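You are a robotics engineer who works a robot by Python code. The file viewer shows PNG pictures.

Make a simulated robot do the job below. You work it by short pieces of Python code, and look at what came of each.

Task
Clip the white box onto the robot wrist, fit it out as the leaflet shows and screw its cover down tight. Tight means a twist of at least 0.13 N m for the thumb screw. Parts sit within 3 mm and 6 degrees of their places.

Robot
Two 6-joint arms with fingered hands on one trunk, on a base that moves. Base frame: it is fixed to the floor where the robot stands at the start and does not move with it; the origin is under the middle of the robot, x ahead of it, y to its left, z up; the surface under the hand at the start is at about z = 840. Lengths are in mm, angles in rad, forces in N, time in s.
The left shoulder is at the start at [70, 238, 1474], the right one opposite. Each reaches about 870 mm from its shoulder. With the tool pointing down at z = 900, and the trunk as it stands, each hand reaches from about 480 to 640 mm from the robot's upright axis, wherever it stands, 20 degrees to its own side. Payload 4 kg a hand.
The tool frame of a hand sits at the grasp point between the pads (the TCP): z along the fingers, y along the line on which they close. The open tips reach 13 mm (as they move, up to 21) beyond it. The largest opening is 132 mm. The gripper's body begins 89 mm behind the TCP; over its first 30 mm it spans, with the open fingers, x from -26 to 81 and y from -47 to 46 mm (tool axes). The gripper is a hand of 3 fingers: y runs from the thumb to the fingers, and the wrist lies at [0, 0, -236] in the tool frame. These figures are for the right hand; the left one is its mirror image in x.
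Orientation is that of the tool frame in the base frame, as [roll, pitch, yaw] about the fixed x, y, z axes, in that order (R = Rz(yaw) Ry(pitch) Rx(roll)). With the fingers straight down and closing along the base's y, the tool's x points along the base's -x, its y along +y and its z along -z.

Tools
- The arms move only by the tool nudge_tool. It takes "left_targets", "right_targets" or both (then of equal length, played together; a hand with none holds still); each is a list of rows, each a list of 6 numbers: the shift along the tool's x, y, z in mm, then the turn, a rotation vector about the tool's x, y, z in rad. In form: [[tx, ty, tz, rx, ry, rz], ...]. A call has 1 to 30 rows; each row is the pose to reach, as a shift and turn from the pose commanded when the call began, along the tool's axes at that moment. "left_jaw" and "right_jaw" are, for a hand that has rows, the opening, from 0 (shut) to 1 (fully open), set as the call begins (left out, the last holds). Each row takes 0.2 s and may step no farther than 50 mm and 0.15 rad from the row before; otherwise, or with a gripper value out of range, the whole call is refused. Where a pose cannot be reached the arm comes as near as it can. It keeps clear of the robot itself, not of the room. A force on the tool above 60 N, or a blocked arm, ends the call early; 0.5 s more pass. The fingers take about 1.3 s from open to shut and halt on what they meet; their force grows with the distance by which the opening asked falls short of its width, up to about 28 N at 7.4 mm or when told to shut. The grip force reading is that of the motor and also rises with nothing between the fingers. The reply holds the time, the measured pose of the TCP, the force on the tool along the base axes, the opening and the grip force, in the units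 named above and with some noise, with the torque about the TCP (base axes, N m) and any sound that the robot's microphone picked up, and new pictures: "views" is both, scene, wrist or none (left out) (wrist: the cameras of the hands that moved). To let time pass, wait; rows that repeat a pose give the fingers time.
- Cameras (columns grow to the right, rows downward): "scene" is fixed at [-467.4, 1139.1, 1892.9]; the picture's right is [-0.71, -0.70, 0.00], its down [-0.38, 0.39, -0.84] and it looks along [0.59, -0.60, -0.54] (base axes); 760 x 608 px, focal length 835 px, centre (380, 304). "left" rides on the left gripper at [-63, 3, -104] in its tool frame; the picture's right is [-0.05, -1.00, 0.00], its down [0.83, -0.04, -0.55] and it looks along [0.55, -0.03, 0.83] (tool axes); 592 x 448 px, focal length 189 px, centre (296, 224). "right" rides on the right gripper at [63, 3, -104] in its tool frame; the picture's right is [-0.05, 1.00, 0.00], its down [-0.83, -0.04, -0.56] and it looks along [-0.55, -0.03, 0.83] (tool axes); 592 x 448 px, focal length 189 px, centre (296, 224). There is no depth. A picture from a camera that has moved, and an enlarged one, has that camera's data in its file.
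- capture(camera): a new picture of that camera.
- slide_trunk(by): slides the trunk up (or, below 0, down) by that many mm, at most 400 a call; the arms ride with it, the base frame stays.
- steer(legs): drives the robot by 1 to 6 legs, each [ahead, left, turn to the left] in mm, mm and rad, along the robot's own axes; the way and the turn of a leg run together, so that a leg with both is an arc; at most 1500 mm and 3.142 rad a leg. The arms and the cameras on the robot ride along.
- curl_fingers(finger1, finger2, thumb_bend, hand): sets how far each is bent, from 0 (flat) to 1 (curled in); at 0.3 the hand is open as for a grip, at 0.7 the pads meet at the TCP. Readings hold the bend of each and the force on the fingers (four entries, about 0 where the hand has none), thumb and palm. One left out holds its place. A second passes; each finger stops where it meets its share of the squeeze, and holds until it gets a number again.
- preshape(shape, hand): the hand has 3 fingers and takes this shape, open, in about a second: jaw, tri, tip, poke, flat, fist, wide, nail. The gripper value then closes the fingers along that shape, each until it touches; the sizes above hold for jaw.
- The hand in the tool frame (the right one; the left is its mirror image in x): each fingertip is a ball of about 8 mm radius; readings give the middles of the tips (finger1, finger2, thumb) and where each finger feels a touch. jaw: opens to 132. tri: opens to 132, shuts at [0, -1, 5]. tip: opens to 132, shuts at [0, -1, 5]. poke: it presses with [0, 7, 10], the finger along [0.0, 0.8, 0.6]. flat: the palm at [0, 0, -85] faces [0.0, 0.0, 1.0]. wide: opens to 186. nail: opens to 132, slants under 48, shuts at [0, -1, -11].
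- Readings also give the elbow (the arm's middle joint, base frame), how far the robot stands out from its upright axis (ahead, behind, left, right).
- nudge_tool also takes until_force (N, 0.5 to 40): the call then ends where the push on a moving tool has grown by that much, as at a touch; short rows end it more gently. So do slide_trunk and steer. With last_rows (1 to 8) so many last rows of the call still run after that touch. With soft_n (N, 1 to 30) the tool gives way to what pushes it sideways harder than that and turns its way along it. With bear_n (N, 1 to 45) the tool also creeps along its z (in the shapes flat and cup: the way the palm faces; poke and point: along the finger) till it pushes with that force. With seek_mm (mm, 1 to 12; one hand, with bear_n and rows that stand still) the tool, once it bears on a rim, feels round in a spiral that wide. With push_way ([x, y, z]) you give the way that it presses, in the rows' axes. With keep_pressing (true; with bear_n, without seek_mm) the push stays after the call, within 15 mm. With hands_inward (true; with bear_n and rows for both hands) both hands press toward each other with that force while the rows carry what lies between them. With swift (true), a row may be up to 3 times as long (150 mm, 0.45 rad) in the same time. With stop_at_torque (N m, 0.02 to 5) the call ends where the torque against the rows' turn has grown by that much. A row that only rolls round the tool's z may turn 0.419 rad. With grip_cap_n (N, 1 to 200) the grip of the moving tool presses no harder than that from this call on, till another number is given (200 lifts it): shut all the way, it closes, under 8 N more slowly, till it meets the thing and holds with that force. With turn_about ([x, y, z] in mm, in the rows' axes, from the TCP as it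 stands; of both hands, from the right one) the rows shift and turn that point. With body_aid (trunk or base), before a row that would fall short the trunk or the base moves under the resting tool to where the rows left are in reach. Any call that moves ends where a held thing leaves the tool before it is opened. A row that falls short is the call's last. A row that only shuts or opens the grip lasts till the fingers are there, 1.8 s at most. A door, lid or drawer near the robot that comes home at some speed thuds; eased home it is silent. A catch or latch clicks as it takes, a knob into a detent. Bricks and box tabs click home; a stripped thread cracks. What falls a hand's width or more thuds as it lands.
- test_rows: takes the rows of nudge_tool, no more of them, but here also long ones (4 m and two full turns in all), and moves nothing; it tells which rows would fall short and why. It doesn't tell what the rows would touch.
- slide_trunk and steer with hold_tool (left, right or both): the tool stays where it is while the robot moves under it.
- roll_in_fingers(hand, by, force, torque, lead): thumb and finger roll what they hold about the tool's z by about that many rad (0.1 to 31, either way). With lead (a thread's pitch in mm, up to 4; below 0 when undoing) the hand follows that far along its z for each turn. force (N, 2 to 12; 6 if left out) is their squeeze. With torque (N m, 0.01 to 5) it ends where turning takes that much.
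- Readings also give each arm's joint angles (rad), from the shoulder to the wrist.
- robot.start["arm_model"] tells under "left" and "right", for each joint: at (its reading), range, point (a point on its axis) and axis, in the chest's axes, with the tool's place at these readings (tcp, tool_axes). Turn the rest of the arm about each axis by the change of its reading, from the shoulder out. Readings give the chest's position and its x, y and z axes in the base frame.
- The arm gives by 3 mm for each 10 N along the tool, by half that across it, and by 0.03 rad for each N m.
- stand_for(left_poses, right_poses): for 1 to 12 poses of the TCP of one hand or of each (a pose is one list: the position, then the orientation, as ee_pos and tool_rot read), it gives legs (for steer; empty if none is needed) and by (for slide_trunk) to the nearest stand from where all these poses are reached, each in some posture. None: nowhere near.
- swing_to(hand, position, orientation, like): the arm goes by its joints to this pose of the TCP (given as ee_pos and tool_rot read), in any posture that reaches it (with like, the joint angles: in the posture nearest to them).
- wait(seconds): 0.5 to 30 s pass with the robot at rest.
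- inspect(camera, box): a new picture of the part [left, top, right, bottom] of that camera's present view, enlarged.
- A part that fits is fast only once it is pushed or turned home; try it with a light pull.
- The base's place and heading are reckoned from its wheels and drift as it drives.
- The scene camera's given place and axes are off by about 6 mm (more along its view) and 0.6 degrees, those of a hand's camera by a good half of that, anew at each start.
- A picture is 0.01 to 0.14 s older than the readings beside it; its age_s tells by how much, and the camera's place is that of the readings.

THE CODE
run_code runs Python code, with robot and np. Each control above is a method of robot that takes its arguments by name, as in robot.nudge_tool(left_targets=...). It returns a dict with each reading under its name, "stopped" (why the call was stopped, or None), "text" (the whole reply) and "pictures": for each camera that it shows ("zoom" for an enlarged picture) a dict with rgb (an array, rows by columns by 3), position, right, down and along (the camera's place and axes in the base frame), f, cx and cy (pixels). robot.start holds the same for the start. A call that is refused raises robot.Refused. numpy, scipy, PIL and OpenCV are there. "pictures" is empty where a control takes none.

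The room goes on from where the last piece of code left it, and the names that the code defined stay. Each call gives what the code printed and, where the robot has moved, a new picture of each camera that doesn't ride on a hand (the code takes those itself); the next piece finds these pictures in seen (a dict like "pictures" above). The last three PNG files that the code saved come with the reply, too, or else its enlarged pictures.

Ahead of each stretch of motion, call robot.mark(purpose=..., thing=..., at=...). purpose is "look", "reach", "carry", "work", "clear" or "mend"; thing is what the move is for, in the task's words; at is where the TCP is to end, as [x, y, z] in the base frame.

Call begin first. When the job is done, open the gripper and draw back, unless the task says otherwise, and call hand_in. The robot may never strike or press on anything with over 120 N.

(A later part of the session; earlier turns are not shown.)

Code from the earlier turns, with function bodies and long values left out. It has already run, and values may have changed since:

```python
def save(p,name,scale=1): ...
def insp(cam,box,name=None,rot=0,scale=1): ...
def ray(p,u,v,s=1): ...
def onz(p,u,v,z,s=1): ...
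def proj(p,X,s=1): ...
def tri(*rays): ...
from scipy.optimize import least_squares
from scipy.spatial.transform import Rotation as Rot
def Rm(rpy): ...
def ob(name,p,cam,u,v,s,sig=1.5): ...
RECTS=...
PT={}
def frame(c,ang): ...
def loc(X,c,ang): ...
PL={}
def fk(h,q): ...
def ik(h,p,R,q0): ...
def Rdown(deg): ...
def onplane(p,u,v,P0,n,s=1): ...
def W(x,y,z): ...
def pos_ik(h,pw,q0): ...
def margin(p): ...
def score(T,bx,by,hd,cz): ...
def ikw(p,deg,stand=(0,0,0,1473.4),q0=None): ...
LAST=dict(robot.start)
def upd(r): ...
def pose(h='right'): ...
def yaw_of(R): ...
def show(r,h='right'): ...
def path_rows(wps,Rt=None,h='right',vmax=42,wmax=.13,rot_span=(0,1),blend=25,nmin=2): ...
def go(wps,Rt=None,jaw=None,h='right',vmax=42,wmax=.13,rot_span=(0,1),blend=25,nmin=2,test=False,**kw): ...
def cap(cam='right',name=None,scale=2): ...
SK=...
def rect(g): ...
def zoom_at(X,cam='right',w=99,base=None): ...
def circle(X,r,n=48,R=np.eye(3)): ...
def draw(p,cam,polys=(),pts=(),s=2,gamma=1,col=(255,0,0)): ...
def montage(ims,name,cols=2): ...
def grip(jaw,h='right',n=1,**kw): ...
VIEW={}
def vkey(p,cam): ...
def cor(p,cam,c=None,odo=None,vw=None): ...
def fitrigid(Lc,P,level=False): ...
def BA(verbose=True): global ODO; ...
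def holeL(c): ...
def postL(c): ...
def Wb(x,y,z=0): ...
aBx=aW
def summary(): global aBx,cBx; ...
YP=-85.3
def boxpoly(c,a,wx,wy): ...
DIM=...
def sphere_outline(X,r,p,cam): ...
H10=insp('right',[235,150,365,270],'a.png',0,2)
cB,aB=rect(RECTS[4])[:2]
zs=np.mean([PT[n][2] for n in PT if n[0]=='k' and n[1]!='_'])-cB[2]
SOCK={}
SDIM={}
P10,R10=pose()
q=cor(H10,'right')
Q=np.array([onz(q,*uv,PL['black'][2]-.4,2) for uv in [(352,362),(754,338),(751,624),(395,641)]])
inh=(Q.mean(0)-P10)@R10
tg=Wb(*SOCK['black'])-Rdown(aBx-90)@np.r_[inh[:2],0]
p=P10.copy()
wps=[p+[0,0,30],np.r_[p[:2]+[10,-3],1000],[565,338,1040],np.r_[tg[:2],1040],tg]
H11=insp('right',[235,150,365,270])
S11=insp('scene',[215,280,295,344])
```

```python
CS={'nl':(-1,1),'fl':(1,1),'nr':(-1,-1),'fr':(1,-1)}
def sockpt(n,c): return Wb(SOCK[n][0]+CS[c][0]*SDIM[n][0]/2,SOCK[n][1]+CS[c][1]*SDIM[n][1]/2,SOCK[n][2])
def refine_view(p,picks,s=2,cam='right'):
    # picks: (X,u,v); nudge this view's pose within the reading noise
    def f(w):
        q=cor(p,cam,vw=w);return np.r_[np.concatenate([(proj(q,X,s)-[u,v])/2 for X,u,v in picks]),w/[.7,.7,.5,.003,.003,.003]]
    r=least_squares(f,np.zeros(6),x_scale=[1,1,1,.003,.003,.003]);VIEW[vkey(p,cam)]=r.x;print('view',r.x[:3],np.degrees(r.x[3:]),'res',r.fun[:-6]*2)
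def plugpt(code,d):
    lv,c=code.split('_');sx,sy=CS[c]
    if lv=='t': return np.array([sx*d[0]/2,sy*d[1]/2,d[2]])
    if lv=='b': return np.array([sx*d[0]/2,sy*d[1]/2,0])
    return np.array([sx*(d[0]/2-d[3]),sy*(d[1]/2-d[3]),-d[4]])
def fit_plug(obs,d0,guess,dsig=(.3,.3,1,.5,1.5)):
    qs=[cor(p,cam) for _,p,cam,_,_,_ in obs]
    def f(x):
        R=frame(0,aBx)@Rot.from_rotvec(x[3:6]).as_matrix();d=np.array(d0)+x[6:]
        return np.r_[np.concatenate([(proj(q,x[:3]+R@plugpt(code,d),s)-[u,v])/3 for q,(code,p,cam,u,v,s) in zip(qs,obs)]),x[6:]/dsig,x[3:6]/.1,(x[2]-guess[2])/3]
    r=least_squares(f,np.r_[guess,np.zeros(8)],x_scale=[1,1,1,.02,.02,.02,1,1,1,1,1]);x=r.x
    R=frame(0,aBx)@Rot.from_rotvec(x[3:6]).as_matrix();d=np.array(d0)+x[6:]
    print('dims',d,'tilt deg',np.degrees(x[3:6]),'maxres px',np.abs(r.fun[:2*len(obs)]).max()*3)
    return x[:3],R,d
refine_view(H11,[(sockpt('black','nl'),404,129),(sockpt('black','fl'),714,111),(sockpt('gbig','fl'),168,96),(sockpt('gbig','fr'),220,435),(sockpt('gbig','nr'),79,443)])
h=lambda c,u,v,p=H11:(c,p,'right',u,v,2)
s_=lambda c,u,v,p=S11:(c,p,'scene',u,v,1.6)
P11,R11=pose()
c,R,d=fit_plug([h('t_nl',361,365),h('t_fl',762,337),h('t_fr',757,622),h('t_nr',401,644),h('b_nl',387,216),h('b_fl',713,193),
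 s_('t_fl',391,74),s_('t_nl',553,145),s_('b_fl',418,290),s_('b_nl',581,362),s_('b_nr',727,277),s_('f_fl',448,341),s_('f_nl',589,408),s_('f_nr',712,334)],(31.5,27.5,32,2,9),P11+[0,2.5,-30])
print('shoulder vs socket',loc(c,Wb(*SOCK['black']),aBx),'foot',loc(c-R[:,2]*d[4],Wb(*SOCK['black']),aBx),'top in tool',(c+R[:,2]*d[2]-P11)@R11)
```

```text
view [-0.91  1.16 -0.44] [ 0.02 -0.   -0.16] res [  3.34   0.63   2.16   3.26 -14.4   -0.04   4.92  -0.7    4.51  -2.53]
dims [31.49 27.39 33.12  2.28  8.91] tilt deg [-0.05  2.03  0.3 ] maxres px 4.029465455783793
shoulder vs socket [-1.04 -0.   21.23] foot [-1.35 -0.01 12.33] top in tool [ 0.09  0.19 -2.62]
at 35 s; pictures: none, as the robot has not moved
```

```python
def hand_for(c,R,P,Rh,ct,Rt=None):
    Rt=frame(0,aBx) if Rt is None else Rt;D=Rt@R.T
    return ct+D@(P-c),D@Rh
seat,Rs=hand_for(c,R,P11,R11,Wb(*SOCK['black']));print(seat)
r=go([seat+[0,0,13],seat+[0,0,10.5]],Rs,vmax=5,rot_span=(0,.7))
print('err',loc(pose()[0],seat,aBx))
```

```text
[688.16 296.27 989.29]
t 36.7 stop: None | pos [688.2 294.9 999.3] yaw -85.76 z-axis [0.034, 0.007, -0.999] F [-0.7, 0.7, -0.9] M [0.0, 0.01, -0.01] w 28.1 gf 27.4
    right_finger forces: [13.3, 13.3, 0.0, 0.0, 26.6, 0.0]
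    right_fingertips: [[11.7, 21.0, 5.3], [-11.8, 20.7, 4.7], [-0.3, -21.1, 2.6]]
    right_touch: [[10.8, 16.4, 4.6], [-11.2, 15.6, 4.5], [-0.2, -15.5, 2.9]]
    right_joint angles: [0.223, 0.691, 0.0, 1.297, 0.648, -1.552, 0.81]
    right joints allow a turn about the tool's z of: [2.094, -3.665]
err [-0.07 -1.37 10.01]
at 37 s; pictures: scene
```

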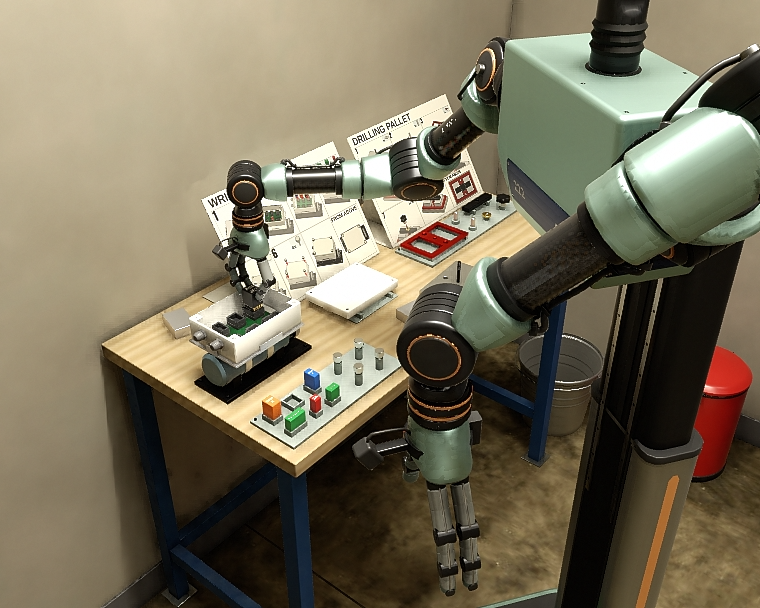

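```python
def plug_wire(c,R,d):
    o=['nl','fl','fr','nr']
    return [np.array([c+R@plugpt(l+'_'+k,d) for k in o]) for l in 'tbf']
def look(n,cT,RT,d,sbox=None,hbox=(235,150,365,270)):
    P,Rh=pose();c=P+Rh@cT;R=Rh@RT
    Hh=insp('right',hbox);sp=[boxpoly(Wb(*SOCK[k]),aBx,*SDIM[k]) for k in SOCK]
    draw(Hh,'right',sp+plug_wire(c,R,d),gamma=.6).save('a.png')
    Ss=zoom_at(c,'scene',w=80,base=robot.start['pictures']['scene']);draw(Ss,'scene',sp+plug_wire(c,R,d),s=1.6,gamma=.6).save('b.png')
    print('shoulder vs socket',loc(c,Wb(*SOCK[n]),aBx))
    return Hh,Ss
cT=(c-P11)@R11;RT=R11.T@R;dB=d
H12,S12=look('black',cT,RT,d)
```

```text
shoulder vs socket [-0.08 -1.24 10.01]
at 37 s; pictures: a.png, b.png
```

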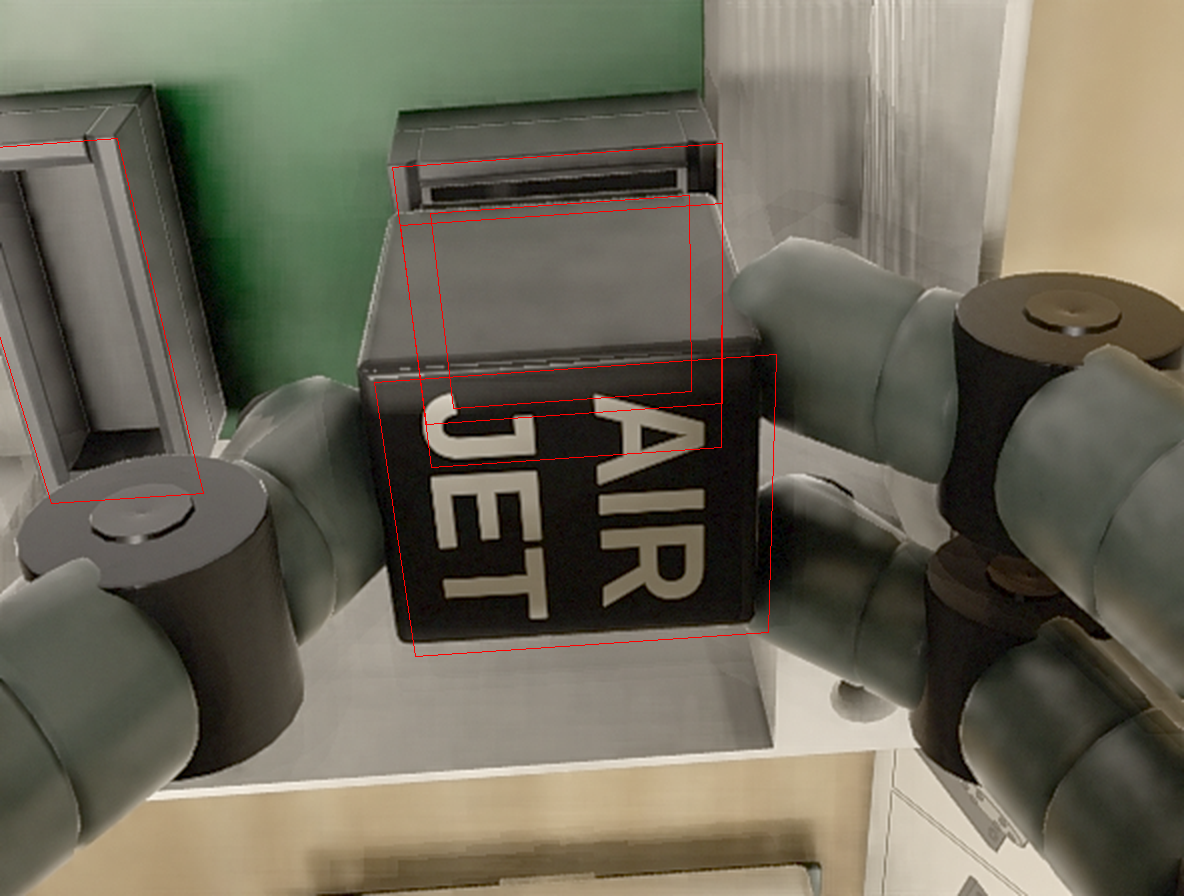

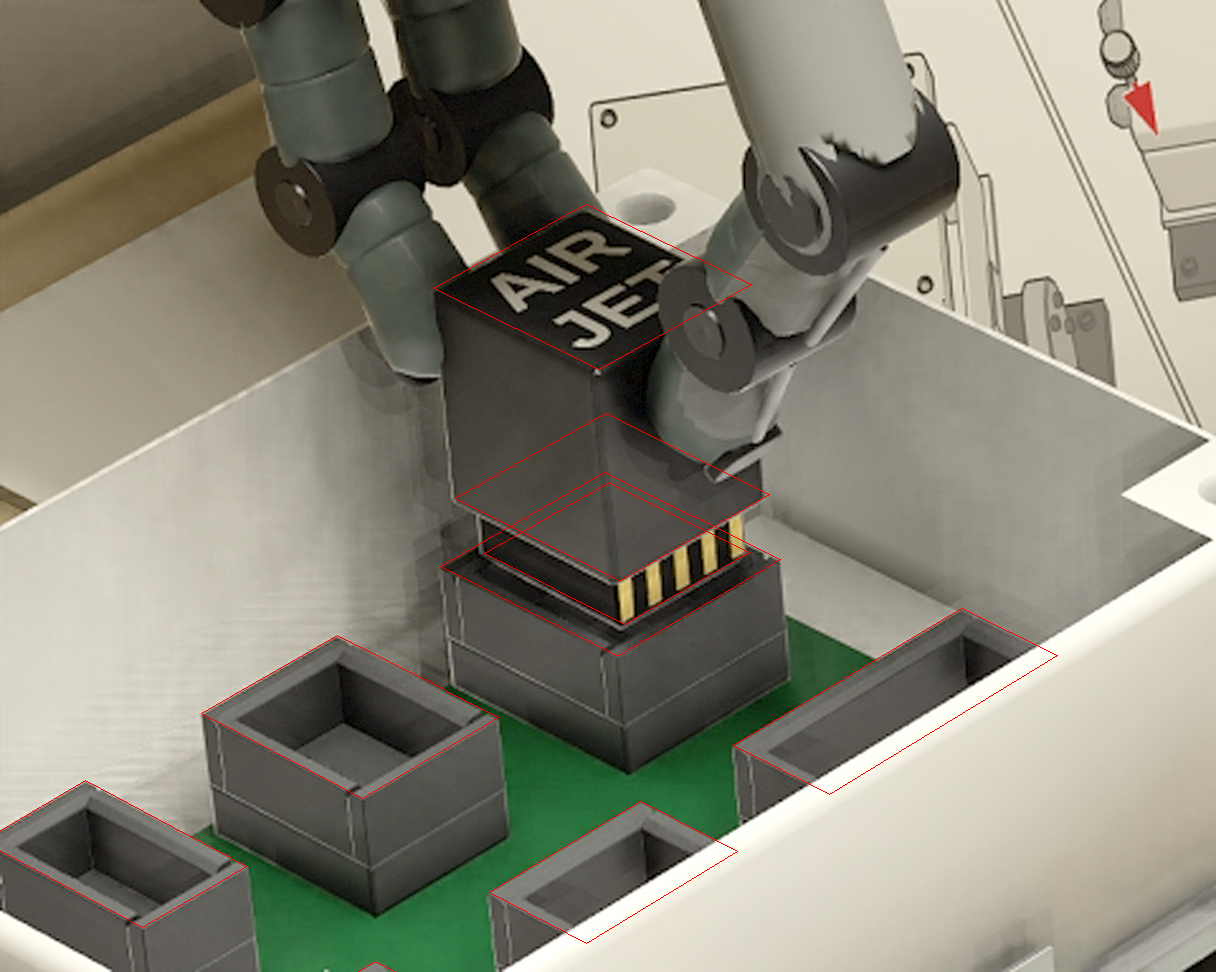

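```python
p,Rh=pose();dd=frame(0,aBx)@np.array([.6,.5,0])
r=go([p+dd+[0,0,-1.5],p+dd+[0,0,-12]],None,vmax=2.5,blend=1,until_force=6)
print('z over seat',pose()[0][2]-seat[2])
H12,S12=look('black',cT,RT,d)
```

```text
t 38.5 stop: stopped in row 6 (right hand): the force on the tool changed by as much as was asked; the commanded pose now lies on the row's line, as far along as the tool got | pos [688.1 296.1 994.7] yaw -85.87 z-axis [0.033, 0.006, -0.999] F [1.0, 0.6, -0.5] M [0.0, 0.02, 0.01] w 28.2 gf 28.0
    right_finger forces: [13.5, 14.0, 0.0, 0.0, 27.0, 0.0]
    right_fingertips: [[11.7, 21.0, 5.3], [-11.8, 20.7, 4.7], [-0.3, -21.1, 2.6]]
    right_touch: [[10.7, 15.1, 5.2], [-12.5, 16.4, 5.3], [0.3, -16.4, 4.0]]
    right_joint angles: [0.23, 0.679, 0.0, 1.278, 0.637, -1.543, 0.801]
    right joints allow a turn about the tool's z of: [2.094, -3.665]
    stopped in row 6 (right hand): the force on the tool changed by as much as was asked; the commanded pose now lies on the row's line, as far along as the tool got
z over seat 5.412113557938483
shoulder vs socket [-0.11 -0.04  5.41]
at 38 s; pictures: scene, a.png, b.png
```

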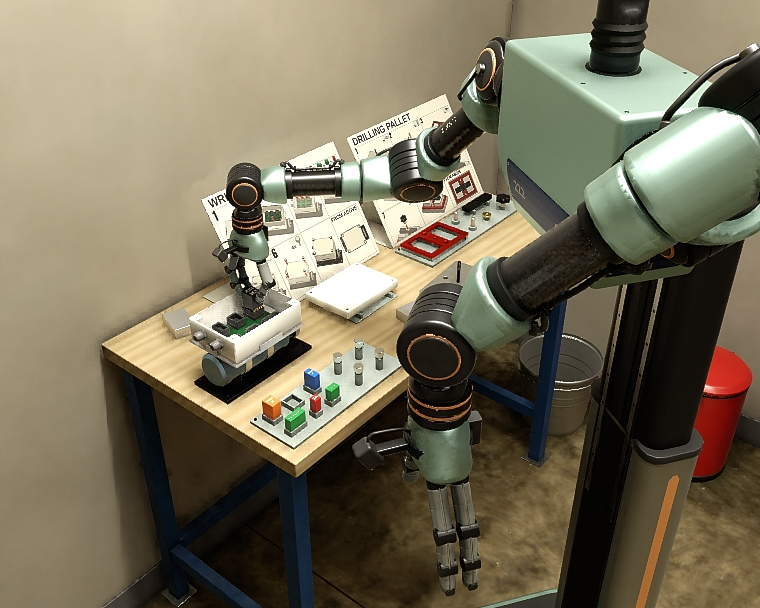

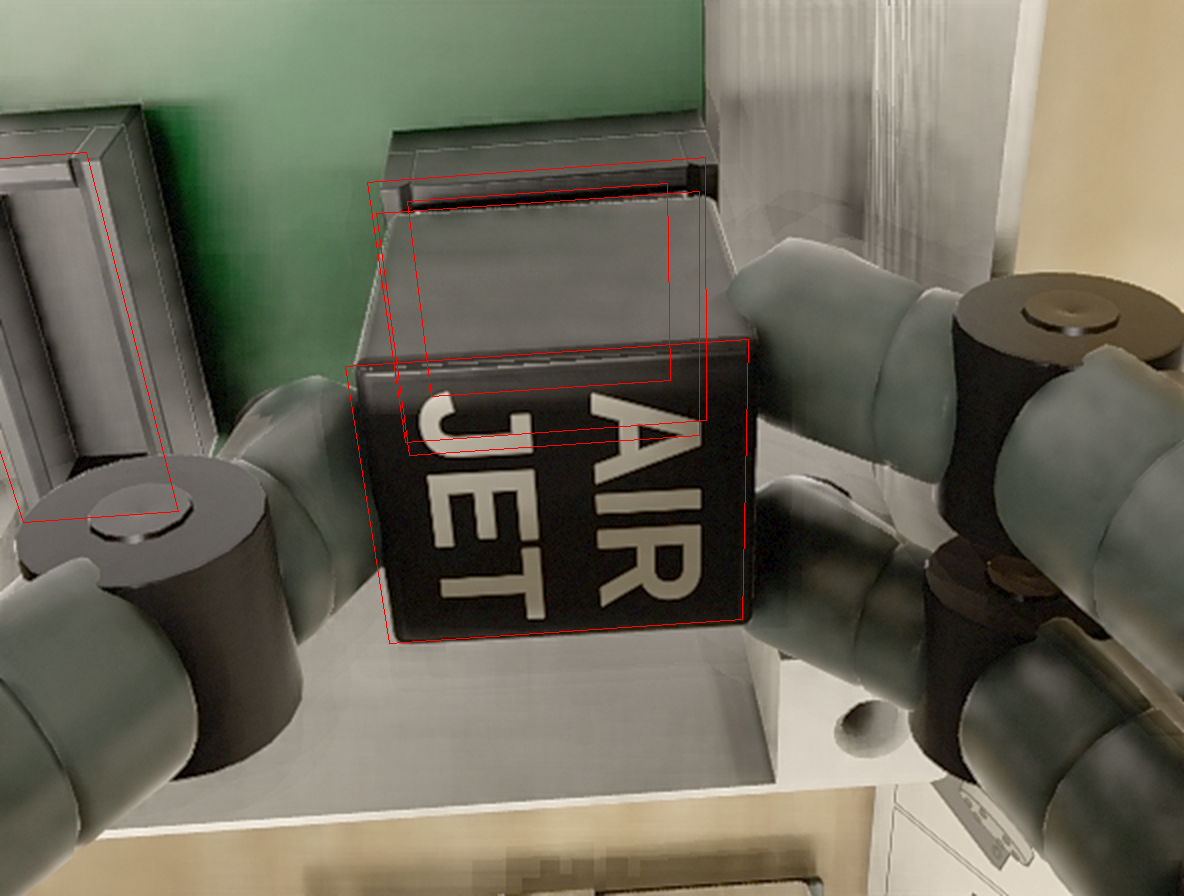

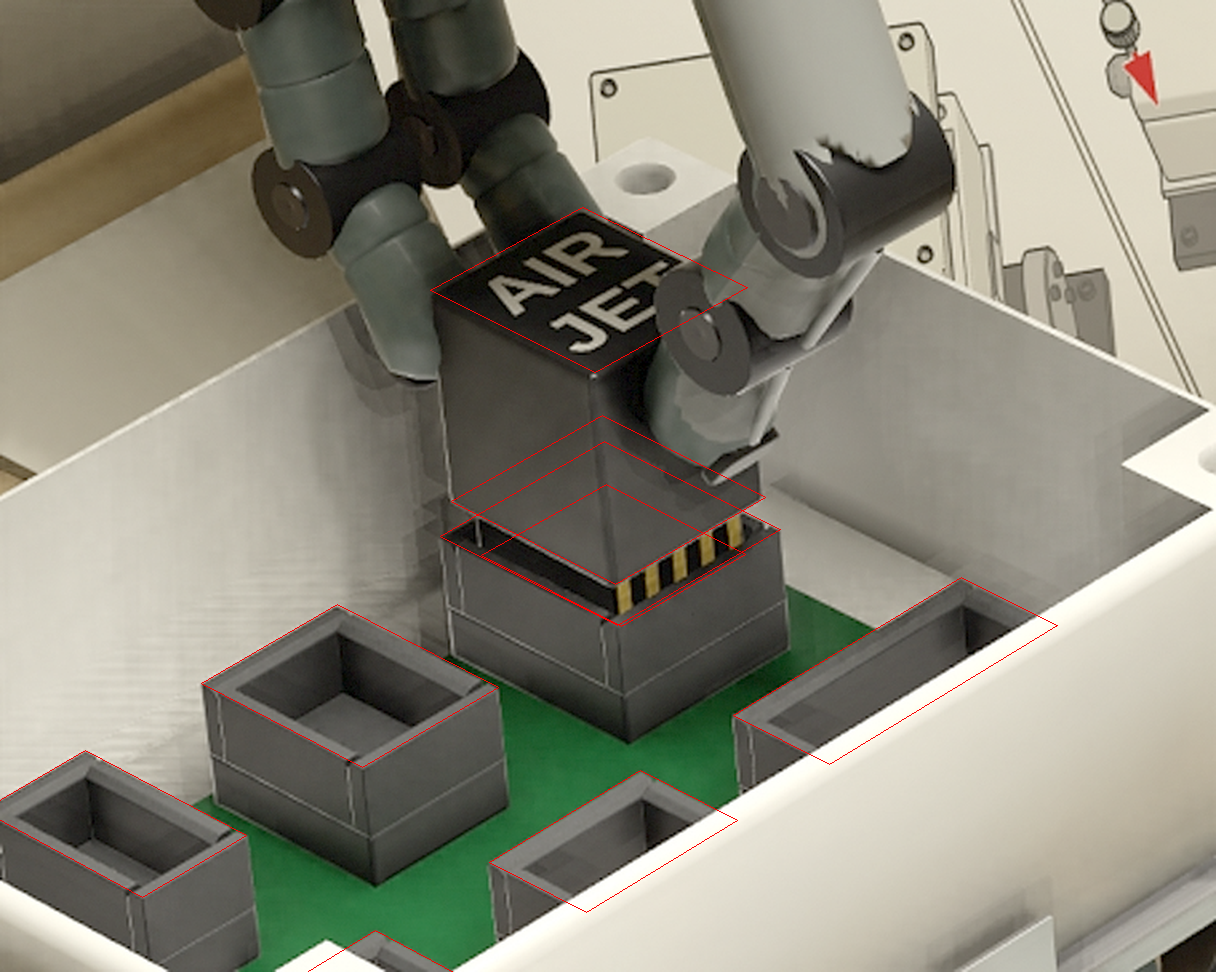

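```python
robot.mark(purpose='work',thing='black relay',at=[float(x) for x in seat])
def press(n,rows=7):
    p,Rh=pose()
    r=upd(robot.nudge_tool(right_targets=[[0.]*6]*rows,bear_n=n,push_way=[float(x) for x in Rh.T@[0,0,-1]]));show(r);return r
r=press(20)
print('z over seat',pose()[0][2]-seat[2])
H12,S12=look('black',cT,RT,d)
```

```text
t 40.1 stop: None | pos [689.4 295.1 988.7] yaw -85.82 z-axis [0.042, 0.008, -0.999] F [-1.8, -2.9, 18.9] M [-0.04, 0.16, 0.02] w 28.7 gf 28.1
    right_mean force: [-0.71, -2.23, 12.44]
    right_finger forces: [15.4, 15.5, 0.0, 0.0, 32.3, 0.0]
    right_fingertips: [[11.7, 21.0, 5.3], [-11.9, 21.1, 4.9], [-0.3, -21.1, 2.6]]
    right_touch: [[12.4, 16.1, 4.0], [-12.1, 15.8, 4.2], [0.5, -16.3, 2.4]]
    right_joint angles: [0.244, 0.663, 0.0, 1.239, 0.616, -1.518, 0.782]
    right joints allow a turn about the tool's z of: [2.094, -3.665]
    heard: snap
z over seat -0.5878864420615173
shoulder vs socket [ 1.37 -1.12 -0.59]
at 40 s; pictures: scene, a.png, b.png
```

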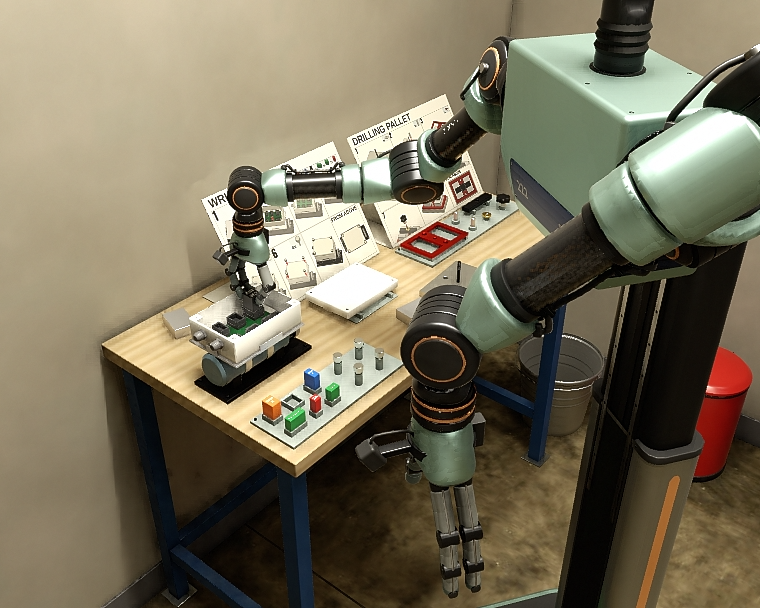

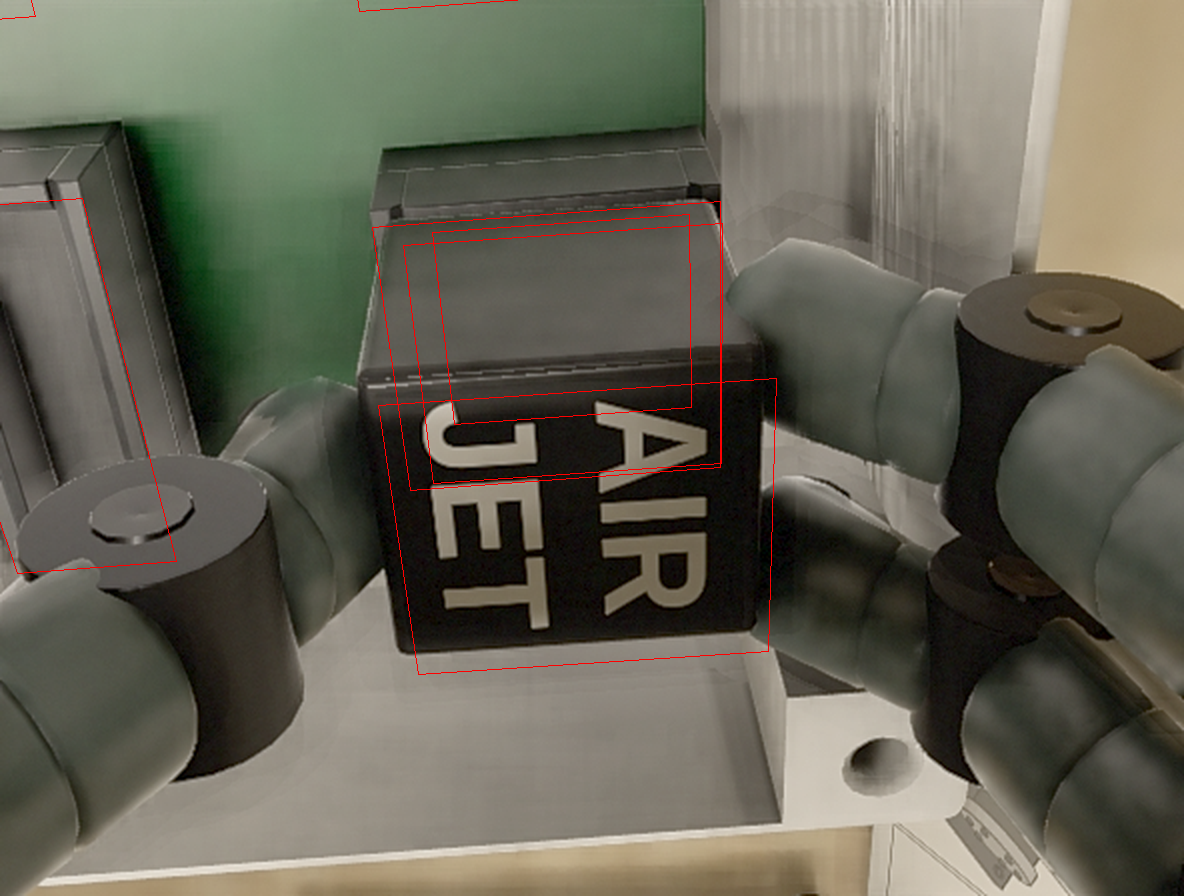

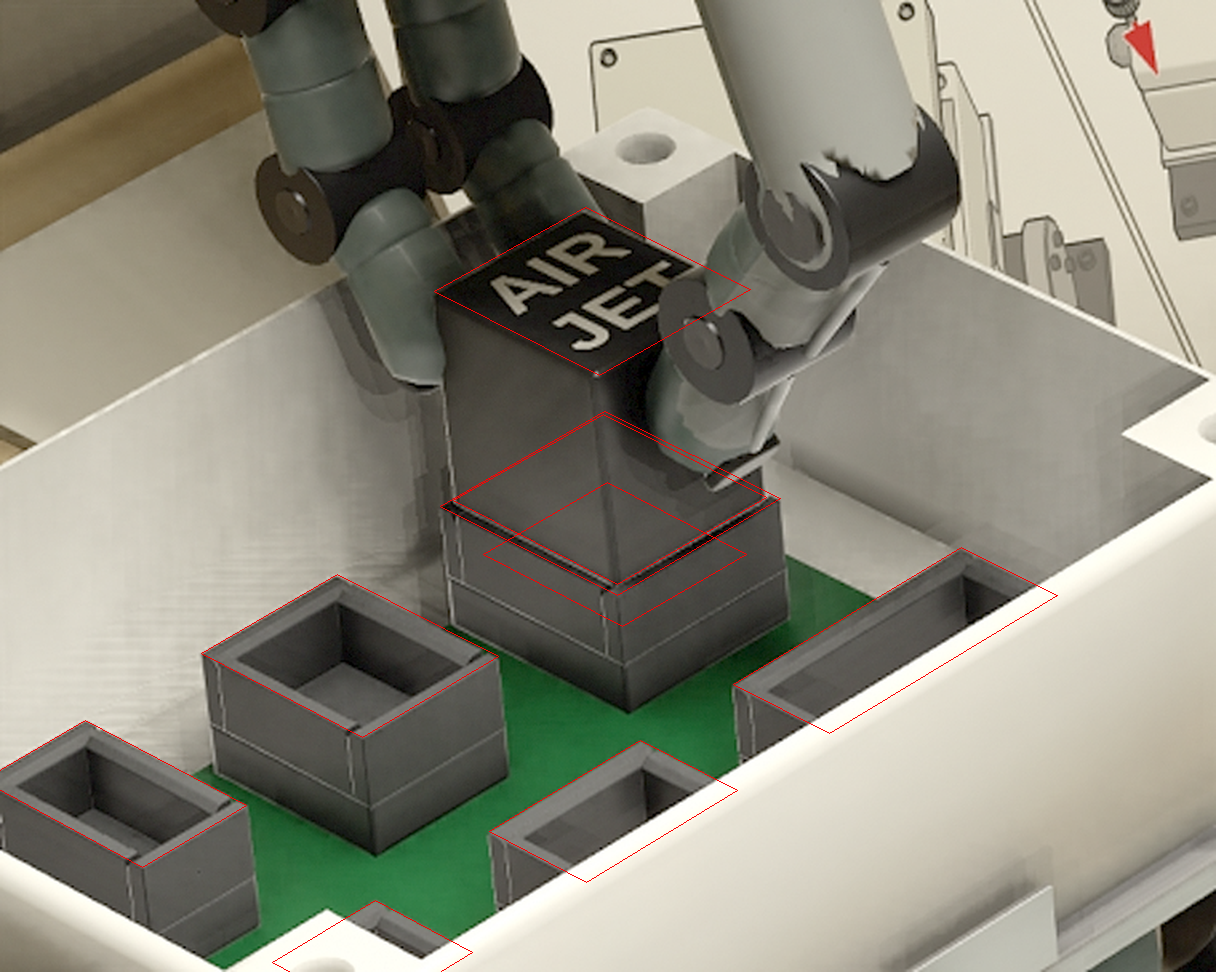

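```python
def leave(wps,Rt,jaw,up=28,vmax=40,blend=25,**kw):
    # unload, open, rise straight, then follow the path; all in one call
    p,Rh=pose();F=np.array(LAST['right_wrist_force'])
    off=np.array([.15*F[0],.15*F[1],.52*max(F[2],0)])
    pre=[np.r_[(off+[0,0,z])@Rh,0,0,0] for z in (0,1,8)]
    keep=LAST['right_ee_pos'];LAST['right_ee_pos']=list(p+[0,0,8])
    rows=path_rows([p+[0,0,up]]+list(wps),Rt,vmax=vmax,blend=blend,rot_span=(.1,.9));LAST['right_ee_pos']=keep
    rows=pre+[np.array(x)+np.r_[(off+[0,0,8])@Rh,0,0,0] for x in rows]
    r=upd(robot.nudge_tool(right_targets=[list(map(float,x)) for x in rows],right_jaw=float(jaw),**kw));show(r);return r
def tray_look(n,box=(225,130,375,260)):
    Hh=insp('right',box);P,Rh=pose();tips=[P+Rh@np.array(t) for t in LAST['right_fingertips']]
    draw(Hh,'right',[boxpoly(PL[k],4.7,*DIM[k]) for k in PL],tips,gamma=.7).save('a.png');return Hh
robot.mark(purpose='reach',thing='orange relay',at=[float(PL['orange'][0]),float(PL['orange'][1]),890])
o=PL['orange']
r=leave([[670,305,1022],[545,390,1018],np.r_[o[:2],960],np.r_[o[:2],912]],Rdown(YP),38/132)
H13=tray_look('orange')
S13=insp('scene',[185,275,325,385],'b.png',0,1.6)
```

```text
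t 44.1 stop: None | pos [496.  411.6 911.8] yaw -85.00 z-axis [-0.001, -0.004, -1.0] F [0.7, 0.1, -0.6] M [0.02, -0.02, 0.0] w 38.1 gf 0.2
    right_finger forces: [0.0, 0.1, 0.0, 0.0, 0.0, 0.1]
    right_fingertips: [[12.0, 26.4, 5.5], [-11.9, 27.1, 4.1], [-0.1, -27.4, 4.5]]
    right_joint angles: [0.199, 0.143, 0.0, 1.346, 0.14, -1.55, 0.937]
    right joints allow a turn about the tool's z of: [1.92, -3.84]
at 44 s; pictures: scene, a.png, b.png
```

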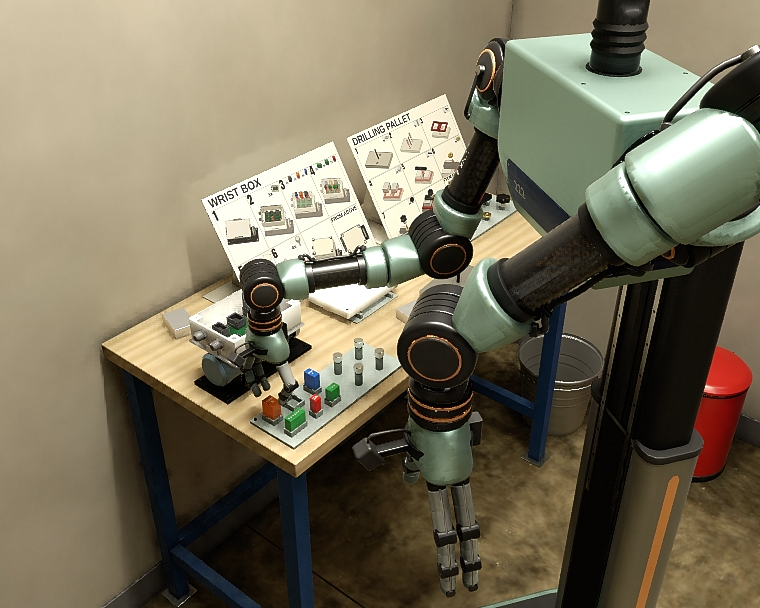

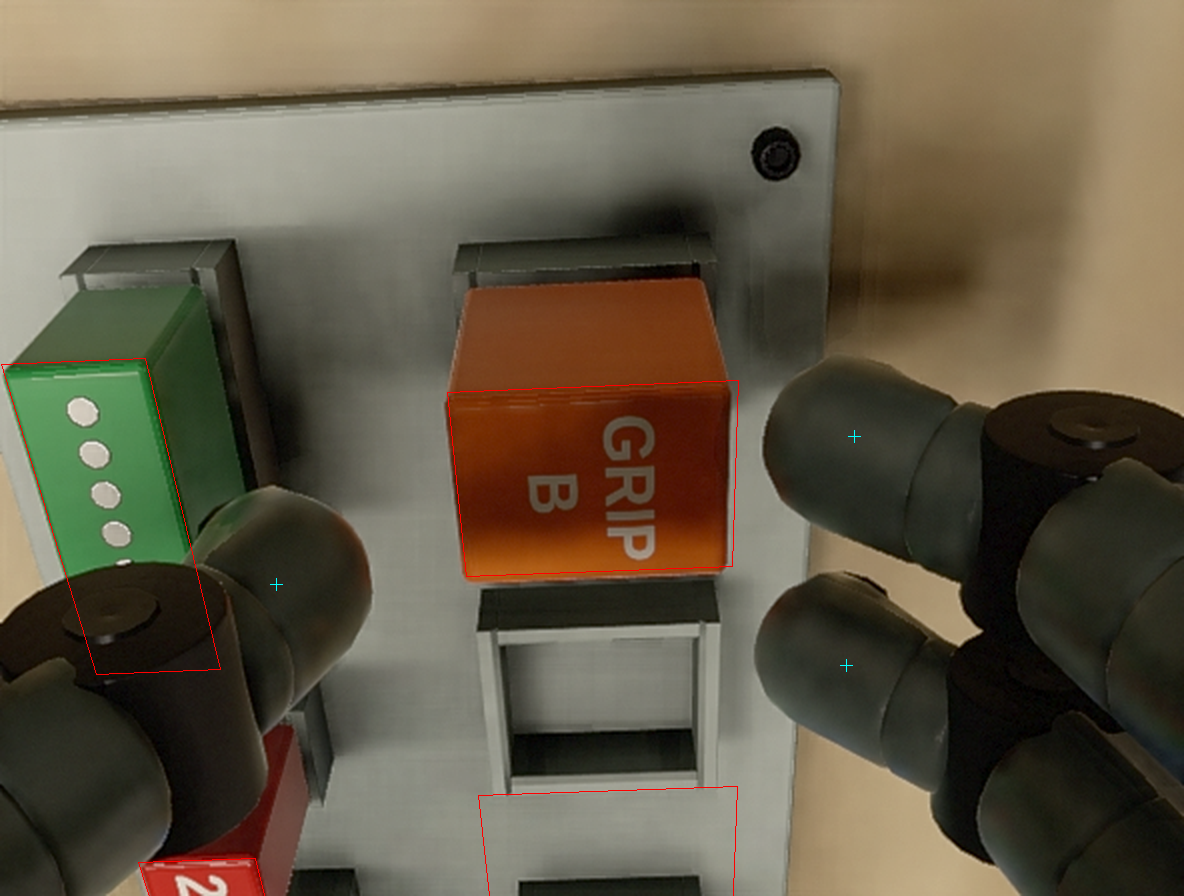

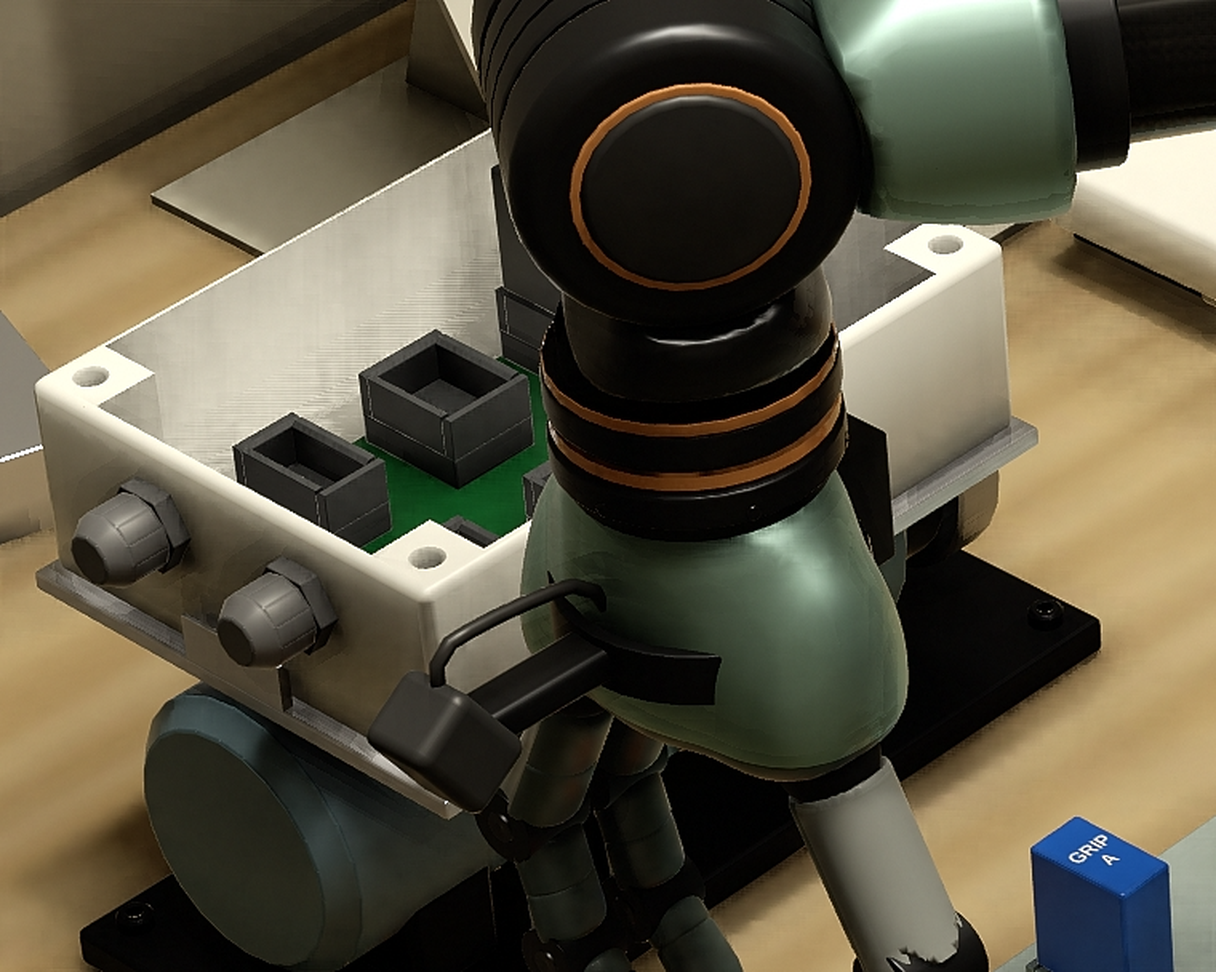

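```python
def pick(c,z,jaw=None,yaw=YP,tol=.7,**kw):
    t=np.r_[c[:2],z];p,Rh=pose()
    go([np.r_[c[:2],z+.55*(p[2]-z)],t],Rdown(yaw),jaw=jaw,vmax=9,blend=6)
    p,Rh=pose();e=t-p;print('left to go',e)
    if np.linalg.norm(e[:2])>tol:
        rows=[list(map(float,np.r_[np.r_[e[:2],0]@Rh,0,0,0]))]*2
        r=upd(robot.nudge_tool(right_targets=rows));show(r)
    return grip(0,**kw)
r=pick([498.8,412.9],890.3)
H14=insp('right',[235,150,365,270],'a.png',0,2)
```

```text
t 45.4 stop: None | pos [501.5 413.  890.1] yaw -85.35 z-axis [-0.004, -0.006, -1.0] F [-0.2, -0.3, -0.1] M [-0.03, -0.01, 0.03] w 38.1 gf 0.0
    right_finger forces: [0.0, 0.0, 0.0, 0.1, 0.0, 0.1]
    right_fingertips: [[12.0, 26.4, 5.5], [-11.9, 27.1, 4.1], [-0.1, -27.4, 4.5]]
    right_joint angles: [0.222, 0.14, 0.0, 1.246, 0.136, -1.475, 0.934]
    right joints allow a turn about the tool's z of: [1.92, -3.84]
left to go [-2.7 -0.1  0.2]
t 45.9 stop: None | pos [497.1 413.2 890.8] yaw -85.41 z-axis [-0.002, -0.008, -1.0] F [0.1, -0.3, 0.2] M [0.01, 0.03, 0.01] w 38.1 gf 0.1
    right_finger forces: [0.0, 0.0, 0.1, 0.0, 0.0, 0.1]
    right_fingertips: [[12.0, 26.4, 5.5], [-11.9, 27.1, 4.1], [-0.1, -27.4, 4.5]]
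    right_joint angles: [0.215, 0.136, 0.0, 1.257, 0.133, -1.478, 0.935]
    right joints allow a turn about the tool's z of: [1.92, -3.84]
t 47.3 stop: None | pos [497.5 413.5 890.7] yaw -85.52 z-axis [-0.0, -0.006, -1.0] F [0.5, -1.3, -0.3] M [0.04, -0.06, -0.01] w 26.4 gf 27.8
    right_mean force: [0.42, 0.28, 0.19]
    right_finger forces: [13.1, 12.5, 0.1, 0.0, 25.2, 0.1]
    right_fingertips: [[12.6, 19.1, 4.9], [-12.0, 20.7, 3.7], [0.5, -20.0, 3.1]]
    right_touch: [[11.5, 14.8, 4.9], [-10.5, 15.8, 4.7], [-0.5, -15.2, 3.0]]
    right_joint angles: [0.215, 0.136, 0.0, 1.257, 0.133, -1.478, 0.935]
    right joints allow a turn about the tool's z of: [1.92, -3.84]
at 47 s; pictures: scene, a.png
```

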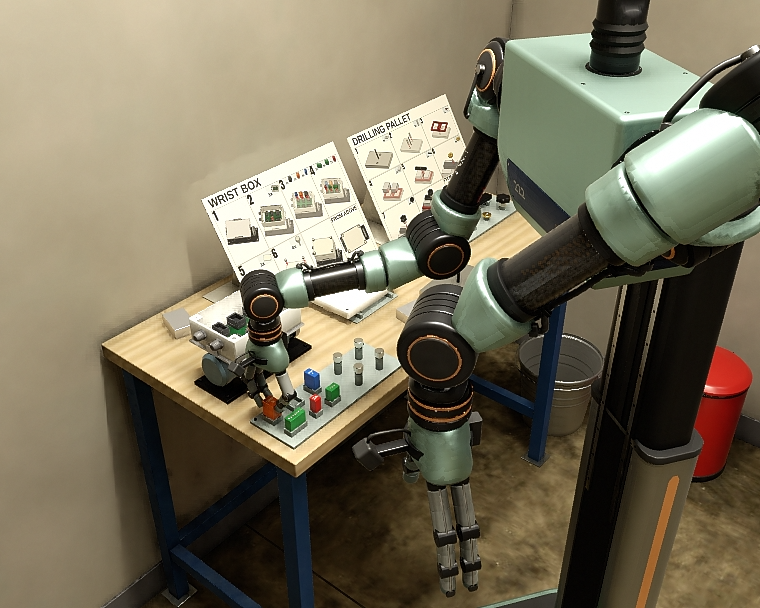

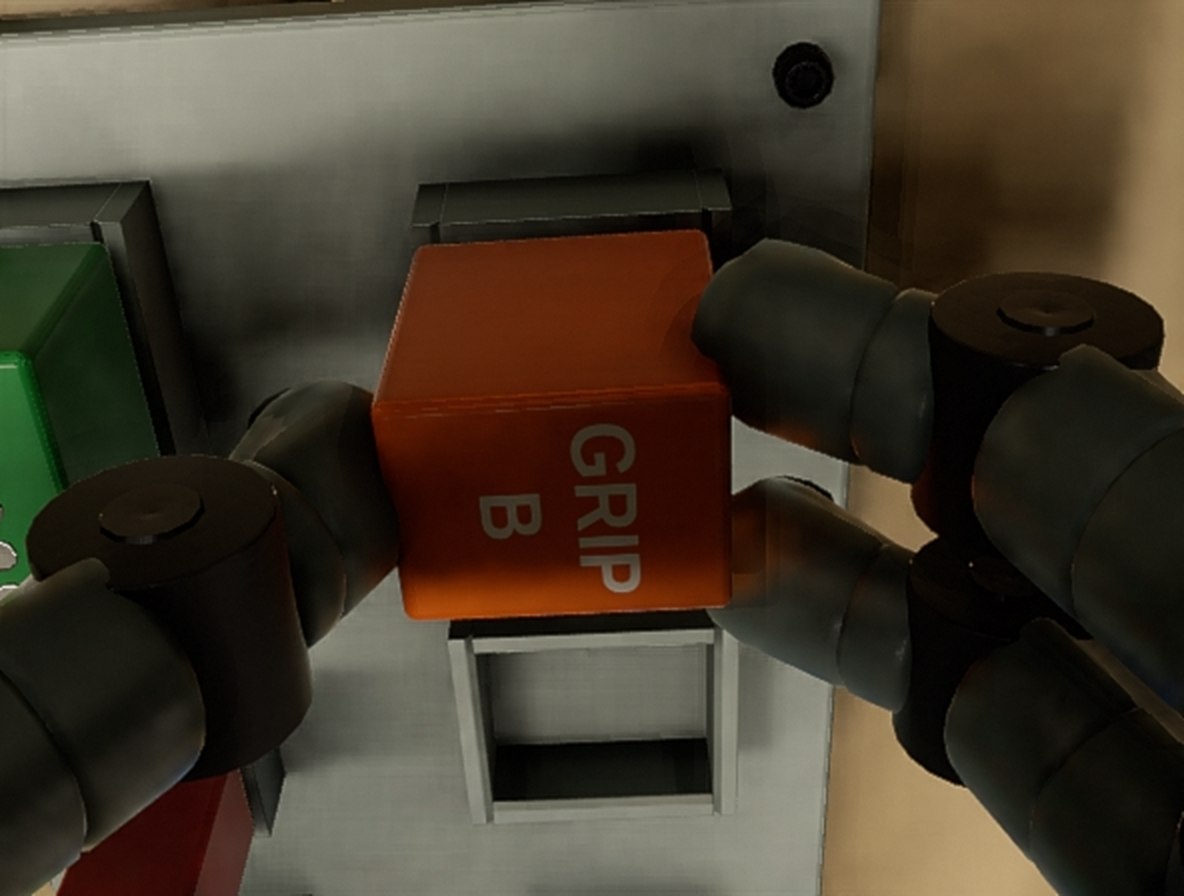

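```python
EST={'p':pose()[0]+[.6,0,0],'R':pose()[1]}
mpose=pose
def _send(rows,h='right',**kw):
    rows=[list(map(float,x)) for x in rows]
    r=upd(robot.nudge_tool(right_targets=rows,**kw))
    pm,Rm_=mpose();F=np.array(r['right_wrist_force'])
    if r['stopped'] or 'bear_n' in kw or 'soft_n' in kw:
        EST['p']=pm-np.array([.15*F[0],.15*F[1],.52*max(F[2],0)]);EST['R']=Rm_
    else:
        pc=EST['p']+EST['R']@np.array(rows[-1][:3]);Rc=EST['R']@Rot.from_rotvec(rows[-1][3:]).as_matrix()
        k=.45 if np.linalg.norm(F)<5 else 0
        EST['p']=pc+k*(pm-pc);EST['R']=Rc@Rot.from_rotvec(k*Rot.from_matrix(Rc.T@Rm_).as_rotvec()).as_matrix()
    show(r);return r
def rows_for(wps,Rt=None,start=None,**kw):
    global pose
    p0=EST['p'] if start is None else start
    pose=lambda h='right':(p0,EST['R'])
    try: rows=path_rows(wps,Rt,**kw)
    finally: pose=mpose
    return [np.array(x)+np.r_[(p0-EST['p'])@EST['R'],0,0,0] for x in rows]
def go(wps,Rt=None,jaw=None,vmax=42,wmax=.13,rot_span=(0,1),blend=25,nmin=2,test=False,**kw):
    rows=rows_for(wps,Rt,vmax=vmax,wmax=wmax,rot_span=rot_span,blend=blend,nmin=nmin)
    if test: print(len(rows),robot.test_rows(right_targets=[list(map(float,x)) for x in rows])['text'].split('\n')[0]);return
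    if jaw is not None: kw['right_jaw']=float(jaw)
    return _send(rows,**kw)
def grip(jaw,n=1,**kw): return _send([[0.]*6]*n,right_jaw=float(jaw),**kw)
def press(n,rows=7,**kw): return _send([[0.]*6]*rows,bear_n=n,push_way=[float(x) for x in EST['R'].T@[0,0,-1]],**kw)
def leave(wps,Rt,jaw,up=28,vmax=40,blend=25,rot_span=(.1,.9),**kw):
    p,Rh=mpose()
    pre=[np.r_[(p+[0,0,z]-EST['p'])@EST['R'],0,0,0] for z in (0,1,8)]
    rows=pre+rows_for([p+[0,0,up]]+list(wps),Rt,start=p+[0,0,8],vmax=vmax,blend=blend,rot_span=rot_span)
    return _send(rows,right_jaw=float(jaw),**kw)
def carry(n,zh,Rt=None,via=None,zt=1040,off=(0,0)):
    p=mpose()[0];tg=Wb(SOCK[n][0]+off[0],SOCK[n][1]+off[1]);tg[2]=zh
    mid=p[:2]+(tg[:2]-p[:2])*(562-p[0])/(tg[0]-p[0])
    wps=[p+[0,0,30],np.r_[p[:2]+(mid-p[:2])*.2,zt-40],np.r_[mid,zt],np.r_[tg[:2],zt],tg]
    Rt=Rdown(aBx-90) if Rt is None else Rt
    go(wps,Rt,test=True,rot_span=(.12,.85))
    robot.mark(purpose='carry',thing=THING[n],at=[float(tg[0]),float(tg[1]),float(zh-14)])
    return go(wps,Rt,vmax=32,blend=22,rot_span=(.12,.85))
THING={'black':'black relay','orange':'orange relay','blue':'blue relay','gbig':'long green plug','gsmall':'short green plug','red':'red fuse'}
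def look2(n,hbox=(235,150,365,270)):
    Hh=insp('right',hbox);sp=[boxpoly(Wb(*SOCK[k]),aBx,*SDIM[k]) for k in SOCK]
    draw(Hh,'right',sp,gamma=.6).save('a.png')
    Ss=zoom_at(Wb(*SOCK[n])+[0,0,18],'scene',w=80,base=robot.start['pictures']['scene']);draw(Ss,'scene',sp,s=1.6,gamma=.6).save('b.png')
    return Hh,Ss
r=carry('orange',1004.5,off=(.8,0))
H15,S15=look2('orange')
```

```text
11 every row is in reach
t 50.9 stop: None | pos [ 684.5  341.8 1003.5] yaw -85.46 z-axis [0.001, 0.006, -1.0] F [0.5, 0.4, -0.3] M [0.02, 0.0, -0.02] w 26.2 gf 27.7
    right_finger forces: [12.4, 12.3, 0.0, 0.0, 24.8, 0.0]
    right_fingertips: [[12.6, 19.1, 4.9], [-12.0, 20.7, 3.7], [0.5, -20.0, 3.1]]
    right_touch: [[10.6, 14.0, 4.2], [-9.8, 15.0, 4.1], [-0.5, -13.6, 3.2]]
    right_joint angles: [0.389, 0.576, 0.0, 1.161, 0.531, -1.602, 0.759]
    right joints allow a turn about the tool's z of: [2.269, -3.665]
at 51 s; pictures: scene, a.png, b.png
```

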